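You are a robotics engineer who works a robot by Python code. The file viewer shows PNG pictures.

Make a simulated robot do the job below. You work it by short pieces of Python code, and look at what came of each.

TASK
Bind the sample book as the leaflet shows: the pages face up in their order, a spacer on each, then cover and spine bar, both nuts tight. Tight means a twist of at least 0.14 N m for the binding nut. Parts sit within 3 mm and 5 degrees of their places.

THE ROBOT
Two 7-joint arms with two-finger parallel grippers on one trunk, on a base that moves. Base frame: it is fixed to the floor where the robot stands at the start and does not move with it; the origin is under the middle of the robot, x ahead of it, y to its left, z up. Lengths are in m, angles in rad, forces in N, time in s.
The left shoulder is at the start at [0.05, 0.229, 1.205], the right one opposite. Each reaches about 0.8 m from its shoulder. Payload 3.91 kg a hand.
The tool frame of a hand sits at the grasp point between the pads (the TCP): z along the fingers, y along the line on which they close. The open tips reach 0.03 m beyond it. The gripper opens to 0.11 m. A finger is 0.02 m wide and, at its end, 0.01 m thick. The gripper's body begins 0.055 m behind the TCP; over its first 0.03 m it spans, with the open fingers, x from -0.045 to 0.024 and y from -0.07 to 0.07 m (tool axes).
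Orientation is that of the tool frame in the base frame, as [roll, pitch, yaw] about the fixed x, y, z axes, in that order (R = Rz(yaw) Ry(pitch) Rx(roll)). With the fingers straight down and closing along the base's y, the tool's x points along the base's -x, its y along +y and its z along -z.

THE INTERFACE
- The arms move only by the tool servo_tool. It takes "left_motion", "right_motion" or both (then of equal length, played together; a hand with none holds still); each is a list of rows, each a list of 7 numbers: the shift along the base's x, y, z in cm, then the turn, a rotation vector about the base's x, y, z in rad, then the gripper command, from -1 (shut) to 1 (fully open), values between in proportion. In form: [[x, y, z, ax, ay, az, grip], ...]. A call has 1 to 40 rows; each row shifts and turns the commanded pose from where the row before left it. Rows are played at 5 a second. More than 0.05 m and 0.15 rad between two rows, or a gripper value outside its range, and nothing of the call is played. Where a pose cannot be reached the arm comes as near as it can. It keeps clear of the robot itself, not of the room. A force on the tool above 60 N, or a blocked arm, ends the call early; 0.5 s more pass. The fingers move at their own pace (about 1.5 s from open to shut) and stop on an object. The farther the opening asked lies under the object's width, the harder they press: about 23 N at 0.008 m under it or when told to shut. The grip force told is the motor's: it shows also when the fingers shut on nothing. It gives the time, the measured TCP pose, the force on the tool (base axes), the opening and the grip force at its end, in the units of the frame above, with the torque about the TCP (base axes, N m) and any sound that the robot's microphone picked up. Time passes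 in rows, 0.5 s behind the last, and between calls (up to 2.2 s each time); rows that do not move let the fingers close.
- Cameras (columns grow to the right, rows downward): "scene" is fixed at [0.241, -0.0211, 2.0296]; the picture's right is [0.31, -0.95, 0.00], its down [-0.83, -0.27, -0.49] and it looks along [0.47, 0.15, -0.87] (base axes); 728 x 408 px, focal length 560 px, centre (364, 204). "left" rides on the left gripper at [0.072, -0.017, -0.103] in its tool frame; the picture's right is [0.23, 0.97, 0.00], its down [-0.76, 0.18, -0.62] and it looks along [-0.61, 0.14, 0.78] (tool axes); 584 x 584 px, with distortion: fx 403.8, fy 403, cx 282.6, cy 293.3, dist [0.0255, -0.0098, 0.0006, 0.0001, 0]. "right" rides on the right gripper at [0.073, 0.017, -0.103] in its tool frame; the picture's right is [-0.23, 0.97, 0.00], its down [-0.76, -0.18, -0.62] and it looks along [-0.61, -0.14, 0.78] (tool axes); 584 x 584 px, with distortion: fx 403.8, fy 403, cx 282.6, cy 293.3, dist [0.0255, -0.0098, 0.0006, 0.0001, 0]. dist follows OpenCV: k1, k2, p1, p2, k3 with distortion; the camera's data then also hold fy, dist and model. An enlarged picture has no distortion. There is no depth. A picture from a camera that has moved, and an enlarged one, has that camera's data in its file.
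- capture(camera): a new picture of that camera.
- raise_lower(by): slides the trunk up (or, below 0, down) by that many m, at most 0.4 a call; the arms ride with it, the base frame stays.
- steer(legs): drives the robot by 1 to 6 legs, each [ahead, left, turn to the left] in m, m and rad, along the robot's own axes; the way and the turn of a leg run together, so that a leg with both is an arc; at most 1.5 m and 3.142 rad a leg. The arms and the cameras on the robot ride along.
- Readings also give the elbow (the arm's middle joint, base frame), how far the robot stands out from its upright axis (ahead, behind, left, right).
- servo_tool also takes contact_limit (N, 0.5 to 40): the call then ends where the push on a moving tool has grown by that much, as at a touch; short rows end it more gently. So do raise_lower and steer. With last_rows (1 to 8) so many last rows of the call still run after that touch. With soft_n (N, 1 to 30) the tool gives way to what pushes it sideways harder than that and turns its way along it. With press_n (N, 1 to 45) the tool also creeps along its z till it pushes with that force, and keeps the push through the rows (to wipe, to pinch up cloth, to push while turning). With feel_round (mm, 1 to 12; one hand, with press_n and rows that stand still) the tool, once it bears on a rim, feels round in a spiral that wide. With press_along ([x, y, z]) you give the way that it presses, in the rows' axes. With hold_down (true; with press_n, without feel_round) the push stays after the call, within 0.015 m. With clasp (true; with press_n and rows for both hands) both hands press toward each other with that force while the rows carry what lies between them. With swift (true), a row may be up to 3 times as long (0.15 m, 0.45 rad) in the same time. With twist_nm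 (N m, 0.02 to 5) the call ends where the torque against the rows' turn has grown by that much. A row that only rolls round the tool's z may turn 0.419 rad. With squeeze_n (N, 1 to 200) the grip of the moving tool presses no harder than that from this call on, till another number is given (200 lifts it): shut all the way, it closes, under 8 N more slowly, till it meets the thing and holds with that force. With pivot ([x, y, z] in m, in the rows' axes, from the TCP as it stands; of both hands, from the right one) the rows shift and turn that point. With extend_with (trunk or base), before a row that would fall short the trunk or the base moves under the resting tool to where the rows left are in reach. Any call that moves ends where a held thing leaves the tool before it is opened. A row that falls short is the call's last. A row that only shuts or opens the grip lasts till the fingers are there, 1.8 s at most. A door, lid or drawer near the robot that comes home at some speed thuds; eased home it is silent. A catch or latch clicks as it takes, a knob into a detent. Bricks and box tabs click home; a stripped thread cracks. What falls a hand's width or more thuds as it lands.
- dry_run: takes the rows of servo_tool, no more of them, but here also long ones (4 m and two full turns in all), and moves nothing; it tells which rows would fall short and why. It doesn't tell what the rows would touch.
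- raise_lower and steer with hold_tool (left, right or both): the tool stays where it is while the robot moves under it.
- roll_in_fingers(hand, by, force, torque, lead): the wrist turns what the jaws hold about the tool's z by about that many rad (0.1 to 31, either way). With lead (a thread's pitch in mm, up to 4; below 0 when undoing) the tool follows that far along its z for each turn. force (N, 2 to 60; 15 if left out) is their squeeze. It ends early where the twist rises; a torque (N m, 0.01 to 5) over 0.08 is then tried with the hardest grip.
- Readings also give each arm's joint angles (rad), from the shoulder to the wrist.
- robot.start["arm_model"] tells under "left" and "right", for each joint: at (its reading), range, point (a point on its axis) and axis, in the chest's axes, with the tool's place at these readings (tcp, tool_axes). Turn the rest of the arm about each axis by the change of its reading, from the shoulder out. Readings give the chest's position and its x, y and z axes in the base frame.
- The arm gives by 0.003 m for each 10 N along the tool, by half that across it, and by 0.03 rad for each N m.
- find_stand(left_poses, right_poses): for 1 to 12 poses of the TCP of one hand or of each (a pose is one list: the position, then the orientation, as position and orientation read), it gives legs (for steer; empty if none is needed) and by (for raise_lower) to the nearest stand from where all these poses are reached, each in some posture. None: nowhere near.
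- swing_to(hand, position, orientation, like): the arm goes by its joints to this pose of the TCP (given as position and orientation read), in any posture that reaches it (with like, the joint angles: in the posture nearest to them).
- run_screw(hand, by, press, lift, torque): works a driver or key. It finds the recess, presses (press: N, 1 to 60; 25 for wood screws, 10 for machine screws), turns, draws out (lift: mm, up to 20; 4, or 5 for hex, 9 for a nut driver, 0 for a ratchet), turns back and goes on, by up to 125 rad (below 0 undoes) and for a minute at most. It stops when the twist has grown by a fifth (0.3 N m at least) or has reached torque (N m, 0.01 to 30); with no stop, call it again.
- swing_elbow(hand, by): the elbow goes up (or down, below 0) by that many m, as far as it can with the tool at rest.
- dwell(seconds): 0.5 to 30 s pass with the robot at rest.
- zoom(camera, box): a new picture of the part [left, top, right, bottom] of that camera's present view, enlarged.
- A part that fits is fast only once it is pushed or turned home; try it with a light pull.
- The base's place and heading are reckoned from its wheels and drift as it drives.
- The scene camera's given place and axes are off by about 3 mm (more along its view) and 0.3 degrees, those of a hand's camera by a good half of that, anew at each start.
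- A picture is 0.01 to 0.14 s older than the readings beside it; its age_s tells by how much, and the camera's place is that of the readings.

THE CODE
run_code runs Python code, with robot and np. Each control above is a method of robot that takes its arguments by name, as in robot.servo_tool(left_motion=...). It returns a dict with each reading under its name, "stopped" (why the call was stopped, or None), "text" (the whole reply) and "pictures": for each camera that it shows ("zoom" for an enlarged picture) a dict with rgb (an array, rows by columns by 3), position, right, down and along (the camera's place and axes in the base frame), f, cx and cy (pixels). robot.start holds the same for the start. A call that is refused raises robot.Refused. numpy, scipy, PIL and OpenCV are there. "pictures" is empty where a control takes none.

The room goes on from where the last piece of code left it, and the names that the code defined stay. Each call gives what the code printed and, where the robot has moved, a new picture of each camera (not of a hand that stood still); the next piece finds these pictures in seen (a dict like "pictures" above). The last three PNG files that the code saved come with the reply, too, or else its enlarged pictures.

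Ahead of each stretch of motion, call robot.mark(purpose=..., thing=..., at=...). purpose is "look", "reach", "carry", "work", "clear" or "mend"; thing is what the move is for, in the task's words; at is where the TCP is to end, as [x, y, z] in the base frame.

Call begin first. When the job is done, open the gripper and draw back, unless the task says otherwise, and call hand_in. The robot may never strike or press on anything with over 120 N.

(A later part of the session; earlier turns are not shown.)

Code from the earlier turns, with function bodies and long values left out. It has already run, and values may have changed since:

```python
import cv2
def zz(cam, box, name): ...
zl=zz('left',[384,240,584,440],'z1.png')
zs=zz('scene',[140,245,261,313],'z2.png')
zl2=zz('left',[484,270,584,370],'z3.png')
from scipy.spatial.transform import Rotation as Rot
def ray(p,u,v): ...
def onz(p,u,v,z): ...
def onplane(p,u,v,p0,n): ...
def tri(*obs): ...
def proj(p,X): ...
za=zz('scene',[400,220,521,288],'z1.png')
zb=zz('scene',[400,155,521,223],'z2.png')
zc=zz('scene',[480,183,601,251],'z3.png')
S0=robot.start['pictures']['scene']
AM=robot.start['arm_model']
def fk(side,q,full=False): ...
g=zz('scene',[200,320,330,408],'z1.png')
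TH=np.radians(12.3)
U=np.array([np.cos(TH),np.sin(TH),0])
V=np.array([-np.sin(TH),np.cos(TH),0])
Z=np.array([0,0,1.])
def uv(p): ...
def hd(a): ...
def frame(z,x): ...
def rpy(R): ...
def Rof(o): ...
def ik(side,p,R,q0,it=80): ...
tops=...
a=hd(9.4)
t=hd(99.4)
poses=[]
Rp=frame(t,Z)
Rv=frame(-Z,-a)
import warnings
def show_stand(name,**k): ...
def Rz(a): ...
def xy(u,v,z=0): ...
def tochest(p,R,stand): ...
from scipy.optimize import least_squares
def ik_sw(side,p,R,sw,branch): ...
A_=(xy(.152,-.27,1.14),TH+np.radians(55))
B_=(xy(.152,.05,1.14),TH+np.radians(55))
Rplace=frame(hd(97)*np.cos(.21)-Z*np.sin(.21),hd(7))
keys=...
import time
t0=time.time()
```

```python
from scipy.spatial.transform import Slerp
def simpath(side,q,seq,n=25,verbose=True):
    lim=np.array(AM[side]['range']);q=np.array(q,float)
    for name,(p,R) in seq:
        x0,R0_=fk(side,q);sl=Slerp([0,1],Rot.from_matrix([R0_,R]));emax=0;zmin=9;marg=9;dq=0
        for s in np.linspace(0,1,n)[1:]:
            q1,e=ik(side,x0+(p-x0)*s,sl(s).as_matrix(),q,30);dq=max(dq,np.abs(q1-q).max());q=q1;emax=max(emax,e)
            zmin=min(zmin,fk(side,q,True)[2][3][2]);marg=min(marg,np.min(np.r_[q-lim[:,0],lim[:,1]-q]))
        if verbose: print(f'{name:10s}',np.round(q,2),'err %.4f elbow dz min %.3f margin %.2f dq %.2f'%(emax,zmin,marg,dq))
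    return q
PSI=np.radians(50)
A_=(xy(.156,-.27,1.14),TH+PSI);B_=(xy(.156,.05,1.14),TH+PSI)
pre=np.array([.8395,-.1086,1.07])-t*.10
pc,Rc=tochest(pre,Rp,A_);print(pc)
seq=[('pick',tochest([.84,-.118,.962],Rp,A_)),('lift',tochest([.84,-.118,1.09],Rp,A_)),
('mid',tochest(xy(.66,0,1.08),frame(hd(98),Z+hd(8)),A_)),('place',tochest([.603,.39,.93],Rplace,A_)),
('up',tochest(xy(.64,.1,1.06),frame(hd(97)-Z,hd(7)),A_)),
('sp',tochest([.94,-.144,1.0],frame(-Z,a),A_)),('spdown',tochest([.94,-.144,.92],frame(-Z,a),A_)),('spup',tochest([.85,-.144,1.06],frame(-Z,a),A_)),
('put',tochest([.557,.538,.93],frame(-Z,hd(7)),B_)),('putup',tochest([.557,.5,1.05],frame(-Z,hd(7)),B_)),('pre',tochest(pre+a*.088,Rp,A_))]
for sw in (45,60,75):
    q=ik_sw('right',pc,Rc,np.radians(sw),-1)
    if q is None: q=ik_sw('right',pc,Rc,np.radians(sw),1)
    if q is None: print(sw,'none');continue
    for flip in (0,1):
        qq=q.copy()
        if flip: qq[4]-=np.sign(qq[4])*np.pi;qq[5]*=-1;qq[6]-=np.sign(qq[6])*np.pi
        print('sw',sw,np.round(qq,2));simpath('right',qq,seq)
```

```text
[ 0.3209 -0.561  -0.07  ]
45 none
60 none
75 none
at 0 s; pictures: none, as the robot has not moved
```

```python
wrap=lambda x:(x+np.pi)%(2*np.pi)-np.pi
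def ik_all(side,p,R,sw):
    sg=-1 if side=='right' else 1
    S=np.array([.05,.229*sg,0]);W=p-.19*R[:,2];d=np.linalg.norm(W-S);n=(W-S)/d
    a1,a2=np.hypot(.31,.02),np.hypot(.3,.02)
    if d>a1+a2-.001: return []
    up=Z-n*n[2];up/=np.linalg.norm(up);out=np.cross(n,up)*(-sg)
    x=(a1*a1-a2*a2+d*d)/(2*d);E=n*x+np.sqrt(a1*a1-x*x)*(up*np.cos(sw)+out*np.sin(sw))
    q4=np.arccos((d*d-a1*a1-a2*a2)/(2*a1*a2))+np.arctan2(.02,.31)+np.arctan2(.02,.3)
    R4=Rot.from_rotvec([0,-q4,0]).as_matrix();E0=np.array([.02,0,-.31]);W0=E0+R4@np.array([-.02,0,-.3])
    Rs=frame(W-S,E)@frame(W0,E0).T
    e=Rot.from_matrix(Rs).as_euler('YXZ');w=Rot.from_matrix((Rs@R4).T@R@np.diag([-1,1,-1.])).as_euler('ZYZ')
    lim=np.array(AM[side]['range']);o=[]
    for ee in (e,np.array([e[0]+np.pi,np.pi-e[1],e[2]+np.pi])):
        for ww in (w,np.array([w[0]+np.pi,-w[1],w[2]+np.pi])):
            q=wrap(np.array([-ee[0],sg*ee[1],sg*ee[2],q4,sg*ww[0],-ww[1],sg*ww[2]]))
            if np.all(q>lim[:,0]) and np.all(q<lim[:,1]): o.append(q)
    return o
for sw in (30,45,60,75,90,105):
    for q in ik_all('right',pc,Rc,np.radians(sw)):
        print('sw',sw,np.round(q,2),np.round(np.linalg.norm(fk('right',q)[0]-pc),4))
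        if sw in (60,75,90): simpath('right',q,seq)
```

```text
sw 30 [ 0.25  2.08 -1.26  1.53 -2.25 -1.48  0.78] 0.0001
sw 30 [ 0.25  2.08 -1.26  1.53  0.89  1.48 -2.36] 0.0001
sw 45 [ 0.62  2.04 -1.39  1.53 -2.46 -1.34  0.91] 0.0001
sw 45 [ 0.62  2.04 -1.39  1.53  0.68  1.34 -2.23] 0.0001
sw 60 [ 1.02  2.02 -1.56  1.53 -2.69 -1.25  1.07] 0.0001
pick       [ 1.04  1.73 -1.75  1.52 -2.54 -1.09  0.76] err 0.0001 elbow dz min 0.012 margin 0.18 dq 0.01
lift       [ 1.06  1.93 -1.42  1.68 -2.75 -0.96  1.15] err 0.0000 elbow dz min 0.014 margin 0.12 dq 0.02
mid        [ 1.36  1.29 -1.54  2.07 -0.75 -0.21 -0.16] err 0.0001 elbow dz min -0.026 margin 0.13 dq 0.35
place      [ 1.21  0.35 -1.47  0.96 -0.39 -0.01  0.13] err 0.0000 elbow dz min -0.102 margin 0.47 dq 0.08
up         [ 2.34  0.49 -2.54  1.68 -1.02  0.31  1.75] err 0.1102 elbow dz min -0.085 margin 0.03 dq 0.43
sp         [ 2.41  1.29 -2.54  1.19 -1.32  1.52  0.71] err 0.0001 elbow dz min 0.061 margin 0.03 dq 0.06
spdown     [ 2.2   1.3  -2.54  1.2  -1.29  1.31  0.71] err 0.0001 elbow dz min 0.042 margin 0.03 dq 0.01
spup       [ 2.66  1.47 -2.4   1.6  -1.47  1.82  1.03] err 0.0001 elbow dz min 0.031 margin 0.03 dq 0.03
put        [ 1.83  0.27 -2.21  1.02 -1.04  1.25  1.54] err 0.0000 elbow dz min 0.041 margin 0.13 dq 0.08
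putup      [ 2.09  0.39 -2.18  1.2  -0.98  1.42  1.58] err 0.0000 elbow dz min 0.069 margin 0.35 dq 0.01
pre        [ 2.94  2.02 -2.32  1.04 -0.71  1.5  -1.35] err 0.0001 elbow dz min -0.162 margin 0.03 dq 0.21
sw 60 [ 1.02  2.02 -1.56  1.53  0.45  1.25 -2.07] 0.0001
pick       [ 1.04  1.73 -1.75  1.52  0.6   1.09 -2.38] err 0.0001 elbow dz min 0.012 margin 0.55 dq 0.01
lift       [ 1.06  1.93 -1.42  1.68  0.4   0.96 -1.99] err 0.0000 elbow dz min 0.014 margin 0.64 dq 0.02
mid        [ 1.79  1.26 -2.03  2.07  2.15  0.31 -2.97] err 0.0023 elbow dz min -0.026 margin 0.03 dq 0.38
place      [ 1.22  0.36 -1.49  0.96  2.15  0.02 -2.39] err 0.0001 elbow dz min -0.100 margin 0.04 dq 0.10
up         [ 2.33  0.5  -2.52  1.68  2.09 -0.32 -1.37] err 0.0784 elbow dz min -0.073 margin 0.03 dq 0.28
sp         [ 2.41  1.29 -2.54  1.19  1.82 -1.52 -2.43] err 0.0001 elbow dz min 0.061 margin 0.03 dq 0.06
spdown     [ 2.2   1.3  -2.54  1.2   1.86 -1.31 -2.44] err 0.0001 elbow dz min 0.042 margin 0.03 dq 0.01
spup       [ 2.66  1.47 -2.4   1.6   1.67 -1.82 -2.12] err 0.0001 elbow dz min 0.031 margin 0.03 dq 0.03
put        [ 1.83  0.27 -2.21  1.02  2.11 -1.25 -1.6 ] err 0.0000 elbow dz min 0.041 margin 0.13 dq 0.08
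putup      [ 2.09  0.39 -2.18  1.2   2.16 -1.42 -1.56] err 0.0000 elbow dz min 0.069 margin 0.35 dq 0.01
pre        [ 2.94  2.32 -2.03  1.26  1.9  -1.6  -2.97] err 0.4460 elbow dz min -0.204 margin 0.03 dq 0.21
sw 75 [ 1.42  2.04 -1.73  1.53  0.2   1.19 -1.88] 0.0001
pick       [ 1.52  1.76 -2.13  1.52  0.46  1.04 -2.29] err 0.0001 elbow dz min -0.008 margin 0.44 dq 0.02
lift       [ 1.48  1.93 -1.67  1.67  0.16  0.92 -1.81] err 0.0001 elbow dz min -0.008 margin 0.46 dq 0.02
mid        [ 1.79  1.26 -2.03  2.07  2.15  0.31 -2.97] err 0.0008 elbow dz min -0.006 margin 0.03 dq 0.24
place      [ 1.22  0.36 -1.49  0.96  2.15  0.02 -2.39] err 0.0001 elbow dz min -0.100 margin 0.04 dq 0.10
up         [ 2.33  0.5  -2.52  1.68  2.09 -0.32 -1.37] err 0.0784 elbow dz min -0.073 margin 0.03 dq 0.28
sp         [ 2.41  1.29 -2.54  1.19  1.82 -1.52 -2.43] err 0.0001 elbow dz min 0.061 margin 0.03 dq 0.06
spdown     [ 2.2   1.3  -2.54  1.2   1.86 -1.31 -2.44] err 0.0001 elbow dz min 0.042 margin 0.03 dq 0.01
spup       [ 2.66  1.47 -2.4   1.6   1.67 -1.82 -2.12] err 0.0001 elbow dz min 0.031 margin 0.03 dq 0.03
put        [ 1.83  0.27 -2.21  1.02  2.11 -1.25 -1.6 ] err 0.0000 elbow dz min 0.041 margin 0.13 dq 0.08
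putup      [ 2.09  0.39 -2.18  1.2   2.16 -1.42 -1.56] err 0.0000 elbow dz min 0.069 margin 0.35 dq 0.01
pre        [ 2.94  2.32 -2.03  1.26  1.9  -1.6  -2.97] err 0.4460 elbow dz min -0.204 margin 0.03 dq 0.21
sw 90 [ 1.8   2.08 -1.87  1.53 -0.06  1.17 -1.69] 0.0001
pick       [ 2.04  1.88 -2.45  1.52  0.18  0.99 -2.09] err 0.0001 elbow dz min -0.051 margin 0.11 dq 0.03
lift       [ 1.86  1.96 -1.89  1.67 -0.08  0.91 -1.63] err 0.0001 elbow dz min -0.050 margin 0.14 dq 0.03
mid        [ 1.98  1.22 -2.26  2.07  2.08  0.37 -2.85] err 0.0001 elbow dz min -0.033 margin 0.15 dq 0.26
place      [ 1.27  0.36 -1.58  0.96  1.79  0.06 -1.95] err 0.0001 elbow dz min -0.090 margin 0.17 dq 0.20
up         [ 2.33  0.5  -2.52  1.68  2.09 -0.32 -1.37] err 0.0785 elbow dz min -0.058 margin 0.03 dq 0.28
sp         [ 2.41  1.29 -2.54  1.19  1.82 -1.52 -2.43] err 0.0001 elbow dz min 0.061 margin 0.03 dq 0.06
spdown     [ 2.2   1.3  -2.54  1.2   1.86 -1.31 -2.44] err 0.0001 elbow dz min 0.042 margin 0.03 dq 0.01
spup       [ 2.66  1.47 -2.4   1.6   1.67 -1.82 -2.12] err 0.0001 elbow dz min 0.031 margin 0.03 dq 0.03
put        [ 1.83  0.27 -2.21  1.02  2.11 -1.25 -1.6 ] err 0.0000 elbow dz min 0.041 margin 0.13 dq 0.08
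putup      [ 2.09  0.39 -2.18  1.2   2.16 -1.42 -1.56] err 0.0000 elbow dz min 0.069 margin 0.35 dq 0.01
pre        [ 2.94  2.32 -2.03  1.26  1.9  -1.6  -2.97] err 0.4460 elbow dz min -0.204 margin 0.03 dq 0.21
sw 105 [-1.01  1.    1.18  1.53  2.82 -1.21  1.65] 0.0001
sw 105 [-1.01  1.    1.18  1.53 -0.32  1.21 -1.49] 0.0
sw 105 [ 2.13  2.14 -1.96  1.53  2.82 -1.21  1.65] 0.0001
sw 105 [ 2.13  2.14 -1.96  1.53 -0.32  1.21 -1.49] 0.0001
at 0 s; pictures: none, as the robot has not moved
```

```python
ST={k:v for k,v in robot.start.items()}
GR={'left':1.0,'right':1.0}
def upd(r,show=True):
    for k,v in r.items():
        if k!='pictures': ST[k]=v
    if show:
        print('t',ST.get('time'),'stopped:',r.get('stopped'),'| base',ST['robot x, y, heading'],'chest z',ST['chest position'][2])
        for s in ('left','right'):
            print(' ',s,ST[s+'_position'],ST[s+'_orientation'],'F',ST[s+'_wrist_force'],'M',ST[s+'_moment'],'w',ST[s+'_gripper_width'],'g',ST[s+'_grip_force'],'q',ST[s+'_joint angles'],'el',ST[s+'_elbow'])
        for l in r['text'].split('\n'):
            if not l.startswith(('left_','right_','time','trunk','robot x','stands out','chest')): print('  >',l)
    return r
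def pose(s): return np.array(ST[s+'_position'],float),Rof(ST[s+'_orientation'])
def gcmd(w): return float(np.clip(w/0.055-1,-1,1))
def plan(start,keys,g0,vmax=.04,wmax=.13,blend=.04,ramp=2.5,nmin=2):
    """keys: (p,R,grip) list; rounded corners, eased ends; returns poses per row"""
    K=[(start[0],start[1],g0)]+[(np.array(p,float),R,g_) for p,R,g_ in keys]
    L=[max(np.linalg.norm(K[i+1][0]-K[i][0])/vmax,Rot.from_matrix(K[i+1][1]@K[i][1].T).magnitude()/wmax,1e-3) for i in range(len(K)-1)]
    s=np.r_[0,np.cumsum(L)];sl=Slerp(s,Rot.from_matrix([k[1] for k in K]));Pk=np.array([k[0] for k in K]);G=[k[2] for k in K]
    def at(x):
        h=min(blend/vmax,x,s[-1]-x);xs=np.clip(x+np.linspace(-h,h,9),0,s[-1])
        return np.array([np.interp(xs,s,Pk[:,j]).mean() for j in range(3)]),sl(xs).mean().as_matrix(),float(np.interp(x,s,G))
    n=max(nmin,int(np.ceil(s[-1]+min(ramp,s[-1])-1e-6)))
    v=np.minimum(1,np.minimum(np.arange(n)+.5,n-.5-np.arange(n))/ramp);c=np.cumsum(v);c=c/c[-1]*s[-1]
    return [at(min(x,s[-1])) for x in c]
def torows(start,ps):
    p,R=start;rows=[]
    for p1,R1,g_ in ps:
        rows.append([float(x) for x in np.r_[(p1-p)*100,Rot.from_matrix(R1@R.T).as_rotvec(),g_]]);p,R=p1,R1
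    return rows
def mk(s,keys,**k):
    st=pose(s);return torows(st,plan(st,keys,GR[s],**k))
def play(s,rows,show=True,**k):
    r=robot.servo_tool(**{s+'_motion':rows},**k);GR[s]=rows[-1][6];return upd(r,show)
def dry(s,rows):
    r=robot.dry_run(**{s+'_motion':rows});print(len(rows),'rows:',r['text'][:900]);return r
cz=np.array([0,0,1.2046])
rows=mk('right',[(pc+cz,Rc,gcmd(.024))])
r=dry('right',rows);print(r.keys())
qs=ik_all('right',pc,Rc,np.radians(70));print(qs)
q0=np.array(ST['right_joint angles'])
for s_ in np.linspace(0,1,9):
    x,R,P,Ax=fk('right',q0+(qs[-1]-q0)*s_,True);print(np.round(x+cz,3),np.round(P[3]+cz,3),np.round(R[:,2],2))
```

```text
24 rows: right hand would fall short: row 14, 15, 16, 17, 18, 19, 20, 21, 22, 23 (row 14: joint 6, 7 at its end (1 is at the shoulder); short by 0.005 m and 0.105 rad; another posture of the arm reaches the last pose; with extend_with the robot looks for a place from which the rows are in reach)
dict_keys(['stopped', 'text', 'right hand would fall short', 'pictures'])
[array([ 1.2921,  2.0271, -1.6791,  1.5311, -2.8548, -1.2013,  1.1926]), array([ 1.2921,  2.0271, -1.6791,  1.5311,  0.2868,  1.2013, -1.949 ])]
[ 0.422 -0.507  1.149] [ 0.334 -0.22   1.329] [ 0.  0. -1.]
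[ 0.258 -0.639  1.225] [ 0.334 -0.301  1.309] [-0.26 -0.28 -0.92]
[ 0.095 -0.658  1.341] [ 0.313 -0.373  1.284] [-0.66 -0.35 -0.67]
[ 0.013 -0.584  1.472] [ 0.276 -0.435  1.259] [-0.95 -0.15 -0.26]
[ 0.049 -0.476  1.57 ] [ 0.224 -0.484  1.237] [-0.96  0.23  0.18]
[ 0.178 -0.402  1.585] [ 0.161 -0.519  1.221] [-0.62  0.6   0.5 ]
[ 0.32  -0.403  1.496] [ 0.089 -0.537  1.214] [-0.07  0.82  0.57]
[ 0.386 -0.474  1.327] [ 0.012 -0.537  1.218] [0.47 0.8  0.37]
[ 0.321 -0.561  1.135] [-0.065 -0.516  1.235] [ 0.8  0.6 -0. ]
at 0 s; pictures: scene
```

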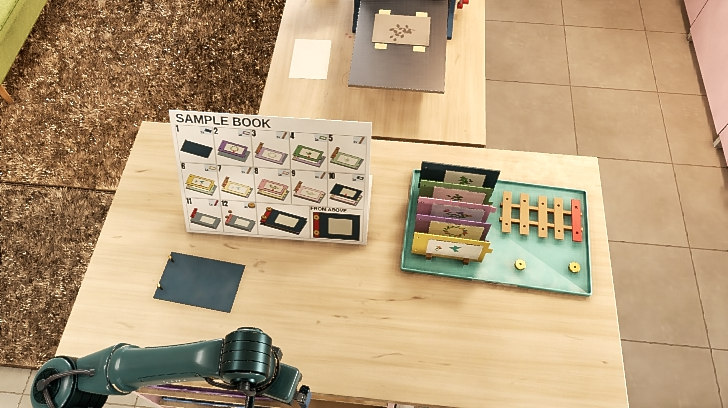

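```python
tgt=pc+cz
robot.mark(purpose='reach',thing='purple page',at=[float(x) for x in tgt])
try:
    r=upd(robot.swing_to(hand='right',position=[float(x) for x in tgt],orientation=[float(x) for x in rpy(Rc)],like=[float(x) for x in qs[-1]]))
except robot.Refused as e: print('refused',e)
print(ST['stands out'], np.round(Rof(rpy(Rc))-Rc,4))
```

```text
t 7.2 stopped: None | base [-0.0022, 0.001, 0.002] chest z 1.2071
  left [0.3709, 0.1877, 1.1048] [-3.142, 0.001, -3.142] F [-0.1, 0.4, -0.1] M [-0.02, 0.03, 0.0] w 0.11 g 0.1 q [1.428, 0.841, -1.093, 2.11, -1.459, 1.937, -1.874] el [0.27, 0.4477, 1.183]
  right [0.321, -0.5621, 1.1343] [0.355, -1.567, -2.847] F [-0.5, -0.1, 0.6] M [0.02, 0.0, -0.02] w 0.11 g 0.0 q [1.299, 2.023, -1.695, 1.527, 0.291, 1.206, -1.962] el [-0.0669, -0.5177, 1.2346]
[0.416, 0.295, 0.517, 0.732] [[ 0.  0.  0.]
 [ 0.  0.  0.]
 [ 0. -0. -0.]]
at 7 s; pictures: scene, right
```

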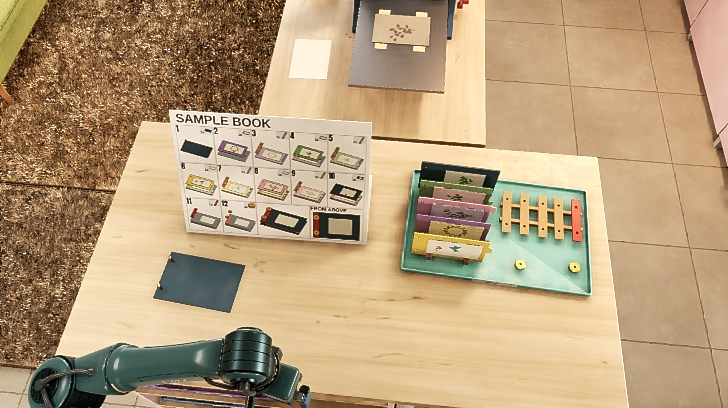

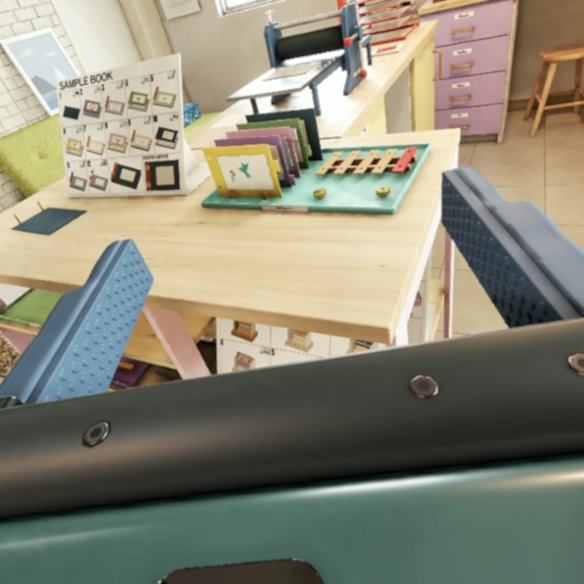

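```python
R1=seen['right']
ra=zz('right',[195,100,335,240],'z1.png')
rb=zz('right',[305,120,435,250],'z2.png')
rc=zz('right',[0,170,100,270],'z3.png')
```

```text
z1.png (584, 584, 3) {'position': array([ 0.2481, -0.6363,  1.2059]), 'right': array([ 0.5882, -0.7764, -0.2266]), 'down': array([-0.6017, -0.2329, -0.764 ]), 'along': array([ 0.5403,  0.5857, -0.6042]), 'f': 1685.5, 'cx': 365.1, 'cy': 805.5, 'age_s': 0.081}
z2.png (584, 584, 3) {'position': array([ 0.2481, -0.6363,  1.2059]), 'right': array([ 0.5882, -0.7764, -0.2266]), 'down': array([-0.6017, -0.2329, -0.764 ]), 'along': array([ 0.5403,  0.5857, -0.6042]), 'f': 1817.8, 'cx': -100.0, 'cy': 778.8, 'age_s': 0.081}
z3.png (584, 584, 3) {'position': array([ 0.2481, -0.6363,  1.2059]), 'right': array([ 0.5882, -0.7764, -0.2266]), 'down': array([-0.6017, -0.2329, -0.764 ]), 'along': array([ 0.5403,  0.5857, -0.6042]), 'f': 2367.8, 'cx': 1644.6, 'cy': 720.3, 'age_s': 0.081}
at 7 s; pictures: z1.png, z2.png, z3.png
```

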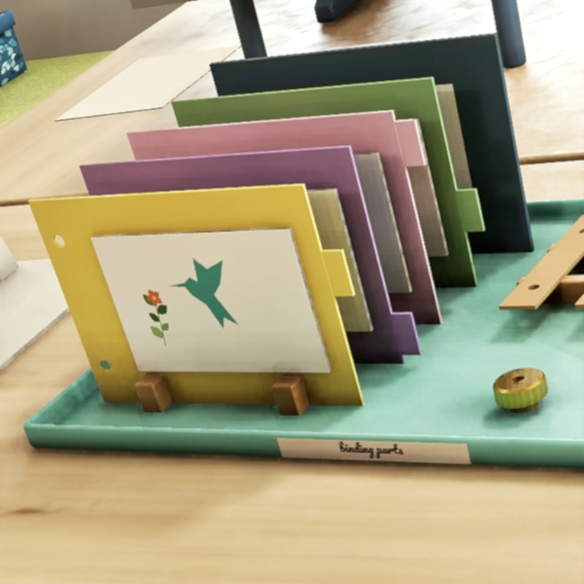

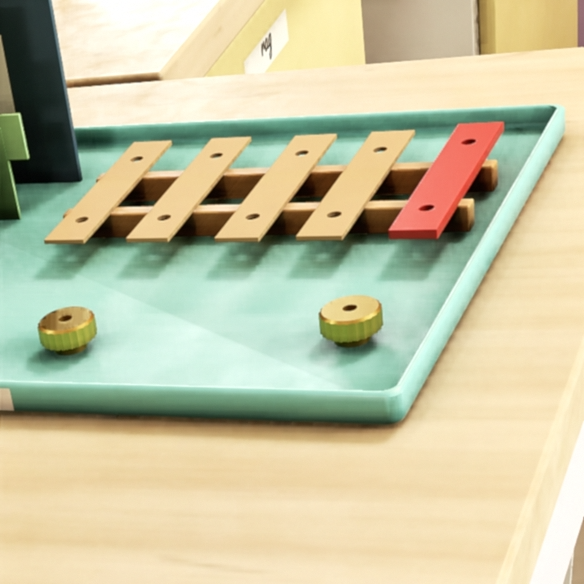

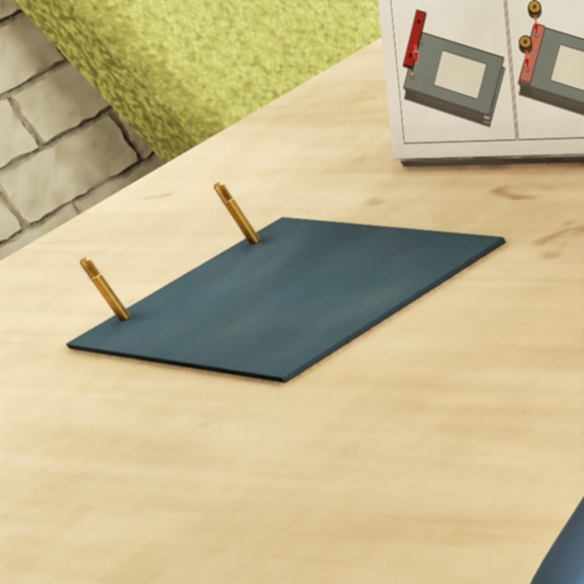

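```python
T={}
def TT(n,*o):
    X,e=tri(*o);T[n]=X;print(f'{n:14s}',X,e);return X
TT('y TL',(ra,29,200),(za,88,75));TT('y TR',(ra,303,184),(za,546,136));TT('y BL',(ra,106,402),(za,69,197));TT('y BR',(ra,362,405),(za,490,255))
TT('y h1',(ra,59,241),(za,112,104));TT('y h2',(ra,105,365),(za,98,179))
TT('y pTL',(ra,91,236),(za,174,117));TT('y pTR',(ra,290,228),(za,500,160));TT('y pBR',(ra,329,373),(za,469,236));TT('y pBL',(ra,138,371),(za,159,195))
TT('y tabT',(ra,346,250),(za,560,175));TT('y tabB',(ra,354,296),(za,553,200))
TT('pu TR',(ra,350,147),(za,551,26));TT('pu TL',(ra,80,166),(zb,102,357))
TT('pi TR',(ra,392,112),(zb,556,310));TT('g TR',(ra,432,78),(zb,561,205));TT('c TR',(ra,497,35),(zb,605,98));TT('c TL',(ra,211,64),(zb,132,40))
TT('s1 far',(rb,137,158),(zc,164,96));TT('s1 near',(rb,83,219),(zc,160,246));TT('bar far',(rb,469,141),(zc,577,145));TT('bar near',(rb,427,207),(zc,583,299))
TT('post n',(rc,86,260),(zs,108,236));TT('post f',(rc,219,184),(zs,176,67));TT('pb n',(rc,124,317),(zs,133,266));TT('pb f',(rc,254,241),(zs,199,99))
TT('bc NL',(rc,66,345),(zs,79,317));TT('bc NR',(rc,285,378),(zs,542,405));TT('bc FR',(rc,504,238),(zs,634,122));TT('bc FL',(rc,282,217),(zs,189,40))
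zn=zz('scene',[490,230,611,298],'z1.png')
print('leaflet top',tri((R1,181,55),(S0,372,122)),tri((R1,55,71),(S0,169,109)),tri((R1,187,194),(S0,366,245)))
print('table corner',tri((R1,459,128),(S0,598,157)))
```

```text
y TL           [0.7757 0.0418 0.9721] [1.51, 1.51]
y TR           [ 0.8014 -0.1155  0.9726] [1.95, 1.95]
y BL           [0.7792 0.0414 0.8619] [1.74, 1.74]
y BR           [ 0.8039 -0.1154  0.8637] [2.08, 2.08]
y h1           [0.7775 0.0319 0.9512] [1.82, 1.82]
y h2           [0.7793 0.0319 0.8839] [1.84, 1.84]
y pTL          [0.7787 0.0093 0.9537] [1.27, 1.27]
y pTR          [ 0.7977 -0.104   0.9535] [1.55, 1.55]
y pBR          [ 0.7995 -0.1045  0.8822] [2.71, 2.71]
y pBL          [0.7804 0.0088 0.8823] [2.21, 2.21]
y tabT         [ 0.8055 -0.1267  0.9405] [1.3, 1.3]
y tabB         [ 0.8043 -0.1275  0.9201] [2.61, 2.61]
pu TR          [ 0.8449 -0.1086  0.9718] [1.8, 1.8]
pu TL          [0.819  0.0486 0.9715] [1.63, 1.63]
pi TR          [ 0.8879 -0.1015  0.9717] [1.9, 1.9]
g TR           [ 0.9317 -0.0943  0.9719] [1.98, 1.98]
c TR           [ 0.9811 -0.1006  0.9749] [1.53, 1.53]
c TL           [0.952  0.0734 0.9749] [1.25, 1.25]
s1 far         [ 0.9777 -0.1379  0.8765] [1.78, 1.78]
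s1 near        [ 0.911  -0.149   0.8765] [1.84, 1.84]
bar far        [ 1.0042 -0.2953  0.8785] [2.17, 2.17]
bar near       [ 0.9368 -0.3063  0.8789] [2.13, 2.13]
post n         [0.5266 0.54   0.8902] [0.28, 0.28]
post f         [0.5937 0.548  0.8903] [0.32, 0.32]
pb n           [0.5258 0.5394 0.8623] [0.44, 0.44]
pb f           [0.5931 0.5478 0.8618] [0.63, 0.63]
bc NL          [0.5021 0.5496 0.8606] [0.76, 0.76]
bc NR          [0.5238 0.3749 0.8607] [0.81, 0.81]
bc FR          [0.6352 0.3885 0.8606] [0.92, 0.92]
bc FL          [0.6143 0.5634 0.8607] [0.58, 0.58]
z1.png (408, 728, 3) {'position': array([ 0.241 , -0.0211,  2.0296]), 'right': array([ 0.3087, -0.9512,  0.    ]), 'down': array([-0.8279, -0.2687, -0.4923]), 'along': array([ 0.4683,  0.152 , -0.8704]), 'f': 3362.9, 'cx': -755.0, 'cy': -156.0, 'age_s': 0.069}
leaflet top (array([0.9174, 0.1827, 1.1178]), [1.71, 1.71]) (array([0.8138, 0.5751, 1.14  ]), [5.86, 5.86]) (array([0.7673, 0.1449, 0.8629]), [0.06, 0.06])
table corner (array([ 1.1789, -0.332 ,  0.8587]), [3.95, 3.95])
at 7 s; pictures: z1.png
```

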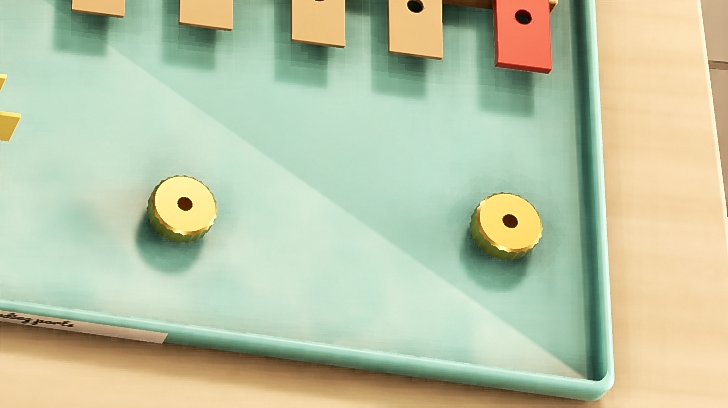

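```python
def leg_to(c,h):
    x,y,h0=ST['robot x, y, heading'];th=h-h0
    d=Rz(-h0-th/2)@np.array([c[0]-x,c[1]-y,0])
    if abs(th)>1e-4: d*= (th/2)/np.sin(th/2)
    return [float(d[0]),float(d[1]),float(th)]
def mark(p,th,at): robot.mark(purpose=p,thing=th,at=[round(float(x),4) for x in at])
lg=leg_to(*A_);print(lg)
mark('reach','purple page',[pre[0],pre[1],1.134])
r=upd(robot.steer(legs=[lg]))
print(uv(ST['robot x, y, heading'][:2]))
```

```text
[0.06457950365948381, -0.3236290565791021, 1.0853401239924674]
t 10.5 stopped: None | base [0.2126, -0.2392, 1.061] chest z 1.2068
  left [0.2329, 0.177, 1.1055] [-3.141, 0.0, -2.075] F [0.6, 0.1, 0.5] M [0.02, 0.01, -0.02] w 0.11 g 0.0 q [1.428, 0.841, -1.093, 2.11, -1.459, 1.937, -1.874] el [-0.0425, 0.211, 1.186]
  right [0.8628, -0.2304, 1.1339] [0.054, -1.565, -1.48] F [0.1, 0.1, 0.1] M [-0.01, 0.02, 0.01] w 0.11 g 0.0 q [1.299, 2.023, -1.693, 1.525, 0.291, 1.206, -1.96] el [0.6392, -0.545, 1.2364]
[ 0.1568 -0.279 ]
at 10 s; pictures: scene, right, left
```

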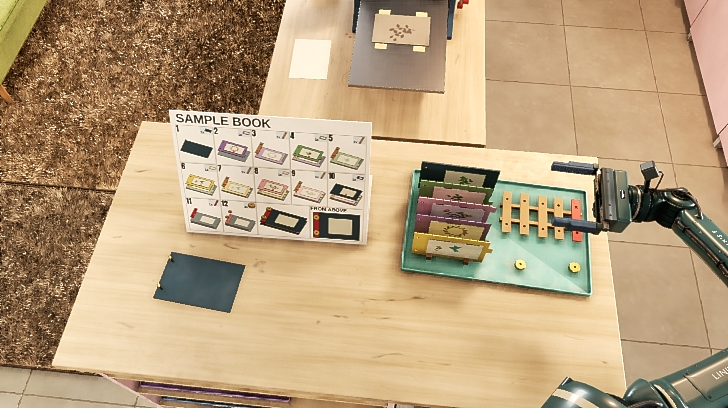

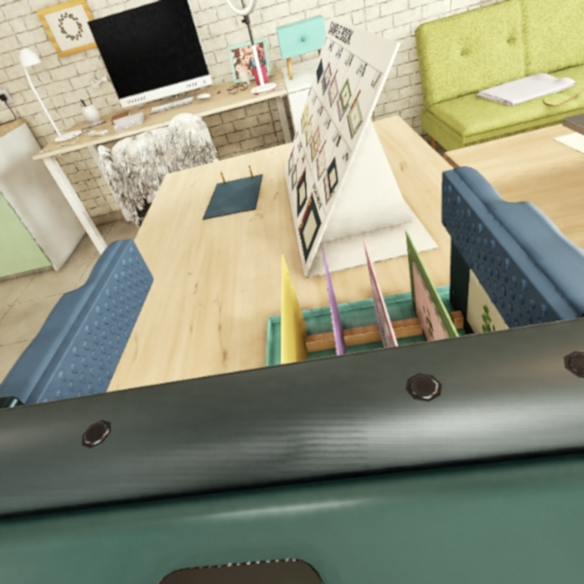

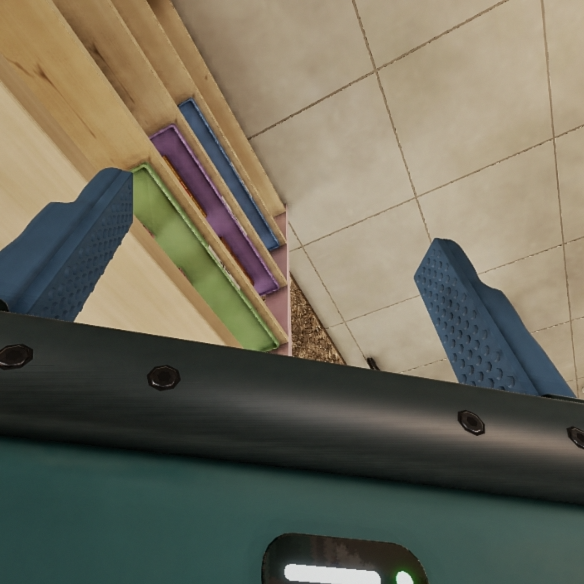

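```python
R2=seen['right']
g3=zz('scene',[545,145,700,245],'z1.png')
r2a=zz('right',[265,215,425,375],'z2.png')
r2b=zz('right',[185,145,285,245],'z3.png')
print(proj(r2a,[T['y TL'],T['pu TL']]),proj(r2b,[T['post n'],T['post f'],T['bc NR'],T['bc FR']]))
p,R=pose('right')
print(proj(g3,[p+R@np.array(v_) for v_ in [(0.01,.055,.03),(0.01,-.055,.03),(.024,.07,-.055),(.024,-.07,-.055),(.073,.017,-.103)]]))
```

```text
z1.png (408, 728, 3) {'position': array([ 0.241 , -0.0211,  2.0296]), 'right': array([ 0.3087, -0.9512,  0.    ]), 'down': array([-0.8279, -0.2687, -0.4923]), 'along': array([ 0.4683,  0.152 , -0.8704]), 'f': 2286.8, 'cx': -690.7, 'cy': 240.7, 'age_s': 0.084}
z2.png (584, 584, 3) {'position': array([ 0.8954, -0.3302,  1.205 ]), 'right': array([ 0.9637,  0.1411, -0.2266]), 'down': array([-0.0862, -0.6389, -0.7645]), 'along': array([-0.2527,  0.7562, -0.6036]), 'f': 1472.8, 'cx': 65.1, 'cy': 285.9, 'age_s': 0.062}
z3.png (584, 584, 3) {'position': array([ 0.8954, -0.3302,  1.205 ]), 'right': array([ 0.9637,  0.1411, -0.2266]), 'down': array([-0.0862, -0.6389, -0.7645]), 'along': array([-0.2527,  0.7562, -0.6036]), 'f': 2362.0, 'cx': 569.9, 'cy': 866.7, 'age_s': 0.062}
[[ 32.2192 125.36  ]
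 [173.1472  98.0898]] [[165.1266 155.2046]
 [327.4313 118.9302]
 [ 58.969  427.334 ]
 [363.7917 365.1998]]
[[109.7193  80.5496]
 [110.1089 286.6494]
 [307.0859  63.3773]
 [321.2734 331.4784]
 [471.5032 117.258 ]]
at 10 s; pictures: z1.png, z2.png, z3.png
```

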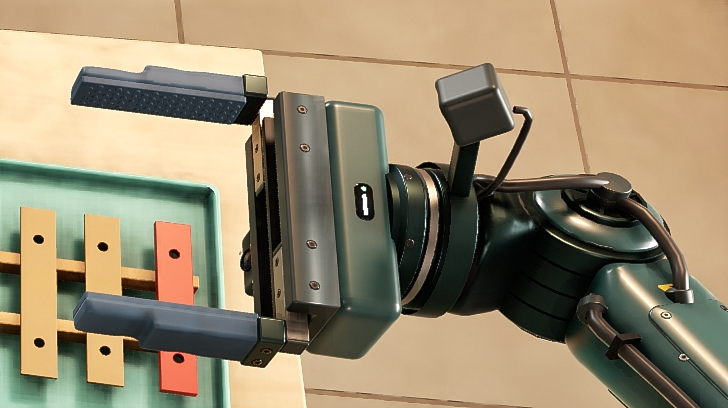

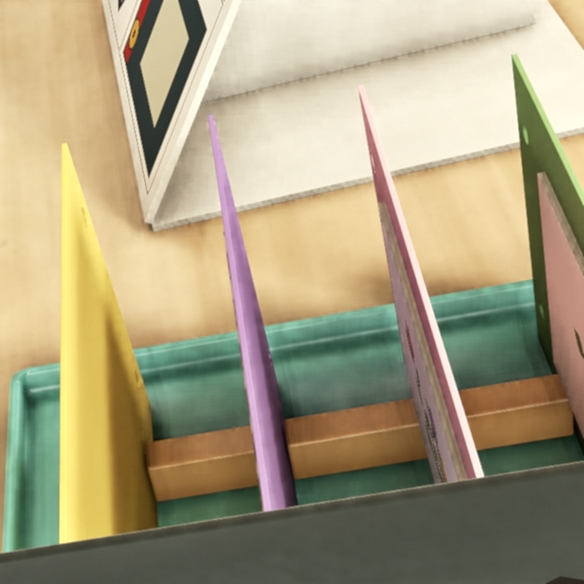

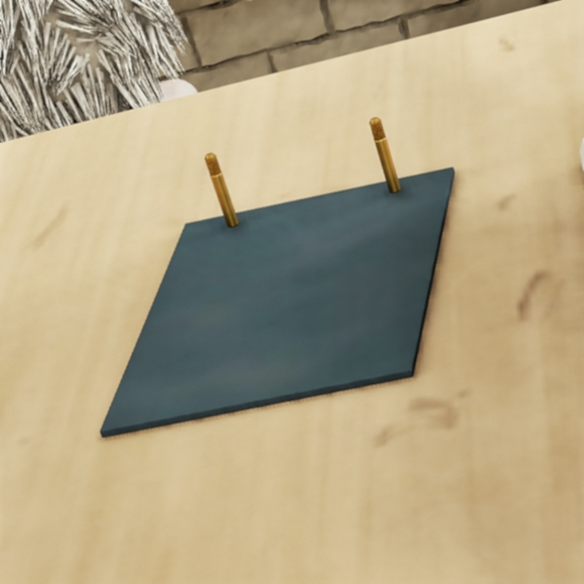

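```python
OBS=[]   # (pic, cam, stand, name, u, v, sigma)
STANDS={0:np.zeros(3)}; SK=0
TOOLP={}  # name -> (stand, odo position, sigma)
PTS={}; SOL={}
def light(p): return {k:v for k,v in p.items() if k!='rgb'}
def ob(pic,cam,stand,d,sig=1.5):
    for n,(u,v) in d.items(): OBS.append((light(pic),cam,stand,n,u,v,sig))
def newstand():
    global SK
    SK+=1;STANDS[SK]=np.array(list(ST['robot x, y, heading'][:2])+[0.]);SOL[('s',SK)]=SOL.get(('s',SK-1),np.zeros(3)).copy()
def o2w(X,k=None,sol=None):
    k=SK if k is None else k;s=(sol or SOL).get(('s',k),np.zeros(3));return (np.array(X)-STANDS[k])@Rz(s[2]).T+STANDS[k]+[s[0],s[1],0]
def w2o(X,k=None):
    k=SK if k is None else k;s=SOL.get(('s',k),np.zeros(3));return (np.array(X)-STANDS[k]-[s[0],s[1],0])@Rz(s[2])+STANDS[k]
def pkey(p,cam,k): return ('p',cam,k)+tuple(np.round(np.r_[p['position'],p['along']],4))
def fix(p,cam,k=None,sol=None):
    """camera data in world frame"""
    sol=sol or SOL;k=SK if k is None else k
    R=np.c_[p['right'],p['down'],p['along']];u_,_,vt=np.linalg.svd(R);R=u_@vt;o=np.array(p['position'],float)
    c=sol.get(('c',cam),np.zeros(6))
    if cam!='scene': c=c+sol.get(pkey(p,cam,k),np.zeros(6))
    o=o+R@c[:3];R=R@cv2.Rodrigues(c[3:])[0]
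    if cam!='scene':
        o=o2w(o,k,sol);R=Rz(sol.get(('s',k),np.zeros(3))[2])@R
    q=dict(p);q.update(position=o,right=R[:,0],down=R[:,1],along=R[:,2]);return q
def bundle(verbose=True):
    from scipy.sparse import lil_matrix
    pri={('c','scene'):[.003,.003,.005,.005,.005,.005],('c','left'):[.0017]*3+[.003]*3,('c','right'):[.0017]*3+[.003]*3}
    for p,cam,k,n,u,v,sg in OBS:
        if cam!='scene':
            pri[pkey(p,cam,k)]=[.0003]*3+[.001]*3
            if k>0: pri[('s',k)]=[.1,.1,.1]
    for n,(k,X,sg) in TOOLP.items():
        if k>0: pri[('s',k)]=[.1,.1,.1]
    names=sorted({o[3] for o in OBS})
    for n in names:
        if n not in PTS:
            oo=[(fix(p,c,k),u,v) for p,c,k,m,u,v,sg in OBS if m==n]
            PTS[n]=o2w(TOOLP[n][1],TOOLP[n][0]) if n in TOOLP else (tri(*oo)[0] if len(oo)>1 else onz(*oo[0],.87))
    keys=list(pri);off={};i=0
    for k in keys: off[k]=(i,i+len(pri[k]));i+=len(pri[k])
    nP=i;ni={n:nP+3*j for j,n in enumerate(names)}
    x0=np.concatenate([SOL.get(k,np.zeros(len(pri[k]))) for k in keys]+[PTS[n] for n in names]);sig=np.concatenate([pri[k] for k in keys])
    groups={}
    for o in OBS: groups.setdefault((pkey(o[0],o[1],o[2]),o[0]['f'],o[0]['cx'],o[0]['cy']),[]).append(o)
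    G=[(v[0][0],v[0][1],v[0][2],np.array([[ni[o[3]]+j for j in range(3)] for o in v]),np.array([o[4:6] for o in v],float),np.array([o[6] for o in v])[:,None],[o[3] for o in v]) for v in groups.values()]
    def f(x):
        sol={k:x[a_:b_] for k,(a_,b_) in off.items()}
        r=[((proj(fix(p,c,k,sol),x[ix])-uvs)/sg).ravel() for p,c,k,ix,uvs,sg,_ in G]
        r+=[(x[ni[n]:ni[n]+3]-o2w(X,k,sol))/sg for n,(k,X,sg) in TOOLP.items() if n in ni]
        return np.concatenate(r+[x[:nP]/sig,(x[nP:]-x0[nP:])/.2])
    m=len(f(x0));Sp=lil_matrix((m,len(x0)),dtype=int);i=0
    for p,c,k,ix,uvs,sg,_ in G:
        for row in ix:
            Sp[i:i+2,row]=1
            for kk in (('c',c),('s',k),pkey(p,c,k)):
                if kk in off: Sp[i:i+2,off[kk][0]:off[kk][1]]=1
            i+=2
    for n,(k,X,sg) in TOOLP.items():
        if n in ni:
            Sp[i:i+3,ni[n]:ni[n]+3]=1
            if ('s',k) in off: Sp[i:i+3,off[('s',k)][0]:off[('s',k)][1]]=1
            i+=3
    for j in range(len(x0)): Sp[i+j,j]=1
    from scipy.optimize._numdiff import approx_derivative,group_columns
    gc=group_columns(Sp);x=x0.copy()
    for it in range(8):
        J=approx_derivative(f,x,method='2-point',abs_step=1e-7,sparsity=(Sp,gc)).toarray();r=f(x)
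        w=1/np.sqrt(np.maximum(1,np.abs(r)/2.5)) if it>1 else np.ones(len(r))
        H=(J*w[:,None]).T@(J*w[:,None]);dx=np.linalg.solve(H,-(J*w[:,None]).T@(r*w));x+=dx
        if it>2 and np.abs(dx).max()<1e-6: break
    sd=np.sqrt(np.diag(np.linalg.inv(H)))
    for k,(a_,b_) in off.items(): SOL[k]=x[a_:b_].copy()
    for n in names: PTS[n]=x[ni[n]:ni[n]+3].copy()
    r=f(x);i=0
    for p,c,k,ix,uvs,sg,nn in G:
        for n in nn:
            if np.abs(r[i:i+2]).max()>2.5 and (verbose or k==SK): print('  outlier',c,k,n,r[i:i+2])
            i+=2
    print('rms',np.sqrt(np.mean(r[:i]**2)))
    for k in keys:
        if (k[0]=='c' and verbose) or k==('s',SK): print(k,np.round(SOL[k]*1000,2),'+-',np.round(sd[off[k][0]:off[k][1]]*1000,2))
    return {n:sd[ni[n]:ni[n]+3] for n in names}
ob(za,'scene',0,{'yTL':(88,75),'yTR':(546,136),'yBL':(69,197),'yBR':(490,255),'yh1':(112,104),'yh2':(98,179),'puTR':(551,26)},1.2)
ob(zb,'scene',0,{'puTL':(102,357),'piTR':(556,310),'piTL':(114,251),'gTR':(561,205),'gTL':(126,151),'cTR':(605,98),'cTL':(132,40),'gh1':(148,183)},1.2)
ob(zc,'scene',0,{'s1f':(164,96),'s1n':(160,246),'s2f':(268,108),'s2n':(267,259),'s3f':(377,124),'s3n':(379,276),'s4f':(472,135),'s4n':(475,287),'s5f':(577,145),'s5n':(583,299)},1.0)
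ob(zn,'scene',0,{'n1':(185,204),'n2':(510,221)},1.0)
ob(zs,'scene',0,{'Pn':(108,236),'Pf':(176,67),'bNL':(79,317),'bNR':(542,405),'bFR':(634,122),'bFL':(189,40)},1.0)
ob(zl2,'left',0,{'bNL':(567,191),'Pn':(529,380)});ob(zl,'left',0,{'bFR':(40,349)})
ob(ra,'right',0,{'yTL':(29,200),'yTR':(303,184),'yBL':(106,402),'yBR':(362,405),'yh1':(59,241),'yh2':(105,365),'puTR':(350,147),'puTL':(80,166),'piTR':(392,112),'piTL':(127,133),'gTL':(172,102),'gTR':(432,78),'cTR':(497,35),'cTL':(211,64)})
ob(rb,'right',0,{'s1f':(137,158),'s1n':(83,219),'s2f':(217,155),'s2n':(164,217),'s3f':(302,152),'s3n':(252,216),'s4f':(380,149),'s4n':(334,214),'s5f':(469,141),'s5n':(427,207),'n1':(66,318),'n2':(349,307)})
ob(rc,'right',0,{'Pn':(86,260),'Pf':(219,184),'bNL':(66,345),'bNR':(285,378),'bFR':(504,238),'bFL':(282,217)})
newstand()
ob(r2a,'right',1,{'yTL':(63,144),'puTL':(209,116),'piTL':(359,87),'gTL':(512,55),'gh1':(526,135)})
ob(r2b,'right',1,{'Pn':(211,155),'Pf':(376,120),'bNL':(186,224),'bNR':(101,432),'bFR':(412,371),'bFL':(453,168)})
for n,v_,px in [('f1',(.01,.055,.03),(76,78)),('f2',(-.01,.055,.03),(71,103)),('f3',(.01,-.055,.03),(87,293))]:
    TOOLP[n]=(1,p+R@np.array(v_),.0015);ob(g3,'scene',0,{n:px})
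sd=bundle()
for n in ('yTL','yTR','yBR','puTL','puTR','Pn','Pf','bNL','bNR','bFR','bFL','s1f','s1n','n1'): print(n,PTS[n],w2o(PTS[n]),sd[n]*1000)
mark('reach','purple page',p-[0,0,.075])
r=upd(robot.raise_lower(by=-.075))
```

```text
rms 0.23733950496251077
('c', 'scene') [-1.79  0.81 -1.62  2.48 -2.1   5.14] +- [2.22 2.46 2.44 2.34 1.83 2.09]
('c', 'left') [-0.45 -0.66  0.07  1.46 -0.39  0.12] +- [1.56 1.5  1.5  2.63 2.72 2.52]
('c', 'right') [-0.2  -0.24  1.03  2.09 -0.26  0.09] +- [1.33 1.28 1.33 1.44 1.84 1.73]
('s', 1) [-5.05  4.95 15.56] +- [2.15 1.85 2.44]
yTL [0.7773 0.0456 0.9721] [0.7867 0.0318 0.9721] [2.2743 1.8815 1.7635]
yTR [ 0.8026 -0.1123  0.9725] [ 0.8095 -0.1265  0.9725] [2.3072 1.6788 1.8459]
yBR [ 0.8055 -0.1117  0.8631] [ 0.8124 -0.1259  0.8631] [2.482  1.7299 2.1838]
puTL [0.8209 0.0524 0.9718] [0.8303 0.0379 0.9718] [2.395  1.9284 1.7835]
puTR [ 0.8461 -0.1055  0.9718] [ 0.8531 -0.1204  0.9718] [2.4511 1.7354 1.8776]
Pn [0.5291 0.5481 0.89  ] [0.5462 0.538  0.89  ] [2.2264 3.2607 2.3773]
Pf [0.5967 0.5558 0.8901] [0.614  0.5447 0.8901] [2.3863 3.3057 2.404 ]
bNL [0.505  0.5576 0.8603] [0.5224 0.5479 0.8603] [2.198  3.3415 2.5309]
bNR [0.526  0.382  0.8603] [0.5406 0.372  0.8603] [2.041  2.6655 2.3204]
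bFR [0.6382 0.3954 0.8602] [0.653  0.3836 0.8602] [2.2949 2.6652 2.2778]
bFL [0.6174 0.5712 0.8603] [0.635  0.5598 0.8603] [2.4706 3.3969 2.5146]
s1f [ 0.9789 -0.1348  0.8766] [ 0.9854 -0.1518  0.8766] [3.0808 1.8961 2.2426]
s1n [ 0.9122 -0.1458  0.8763] [ 0.9186 -0.1617  0.8763] [2.826  1.7991 2.1866]
n1 [ 0.8223 -0.1946  0.876 ] [ 0.8279 -0.2092  0.876 ] [2.5248 1.6489 2.1167]
t 11.9 stopped: None | base [0.2122, -0.2391, 1.061] chest z 1.1301
  left [0.2326, 0.1764, 1.0298] [3.14, -0.001, -2.079] F [-0.6, -0.8, 0.0] M [0.0, 0.02, -0.01] w 0.11 g 0.1 q [1.436, 0.841, -1.096, 2.107, -1.452, 1.937, -1.874] el [-0.0435, 0.2125, 1.1101]
  right [0.8618, -0.2302, 1.0596] [0.238, -1.568, -1.665] F [-0.6, -0.7, 0.1] M [0.0, 0.01, 0.01] w 0.11 g 0.0 q [1.288, 2.025, -1.682, 1.529, 0.295, 1.206, -1.958] el [0.6349, -0.5446, 1.1618]
at 12 s; pictures: scene, right, left
```

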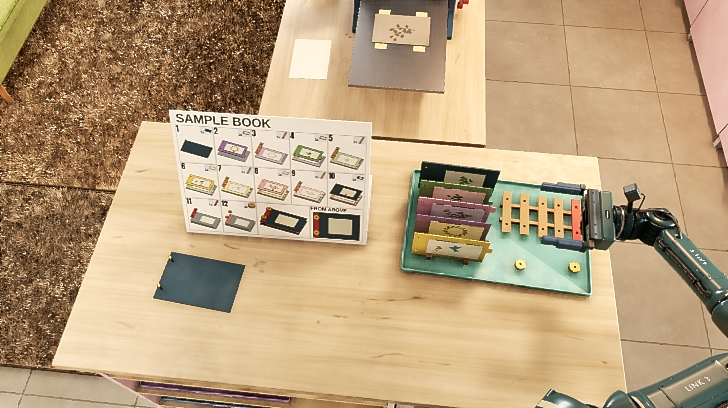

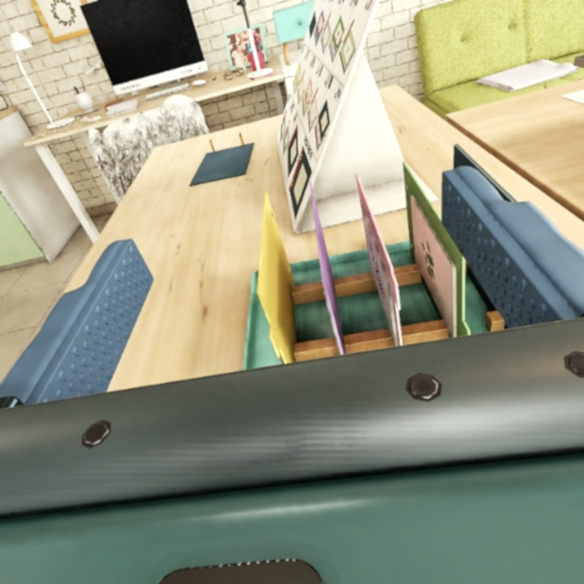

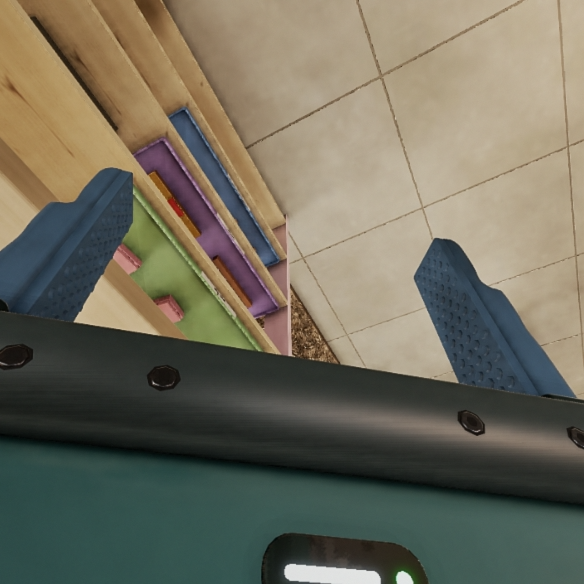

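```python
r3a=zz('right',[300,170,470,340],'z1.png')
r3b=zz('right',[80,225,180,325],'z2.png')
r3c=zz('right',[420,150,520,250],'z3.png')
print(proj(fix(r3a,'right'),[PTS[n] for n in ('puTL','puTR','piTL','piTR','gTL','gTR')]))
p,R=pose('right')
print(proj(fix(r3b,'right'),o2w([p+R@np.array(v_) for v_ in [(0.01,-.055,.03),(-0.01,-.055,.03),(0.01,-.065,.03)]])))
print(proj(fix(r3c,'right'),o2w([p+R@np.array(v_) for v_ in [(0.01,.055,.03),(-0.01,.055,.03),(0.01,.065,.03)]])))
```

```text
z1.png (584, 584, 3) {'position': array([ 0.8936, -0.3302,  1.1313]), 'right': array([ 0.9645,  0.1386, -0.2252]), 'down': array([-0.0866, -0.6391, -0.7642]), 'along': array([-0.2499,  0.7565, -0.6044]), 'f': 1386.1, 'cx': -57.9, 'cy': 423.3, 'age_s': 0.089}
z2.png (584, 584, 3) {'position': array([ 0.8936, -0.3302,  1.1313]), 'right': array([ 0.9645,  0.1386, -0.2252]), 'down': array([-0.0866, -0.6391, -0.7642]), 'along': array([-0.2499,  0.7565, -0.6044]), 'f': 2358.1, 'cx': 1179.3, 'cy': 398.8, 'age_s': 0.089}
z3.png (584, 584, 3) {'position': array([ 0.8936, -0.3302,  1.1313]), 'right': array([ 0.9645,  0.1386, -0.2252]), 'down': array([-0.0866, -0.6391, -0.7642]), 'along': array([-0.2499,  0.7565, -0.6044]), 'f': 2363.9, 'cx': -797.8, 'cy': 836.4, 'age_s': 0.089}
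[[ 35.2358  43.5034]
 [ 79.5144 381.6954]
 [192.5459   9.0282]
 [310.29   339.0104]
 [352.5262 -27.2098]
 [557.8949 291.9695]]
[[300.2326  50.3408]
 [430.763  296.9426]
 [157.5651  81.0841]]
[[ 87.7156 106.3695]
 [ 87.5631 410.3249]
 [268.293   67.457 ]]
at 12 s; pictures: z1.png, z2.png, z3.png
```

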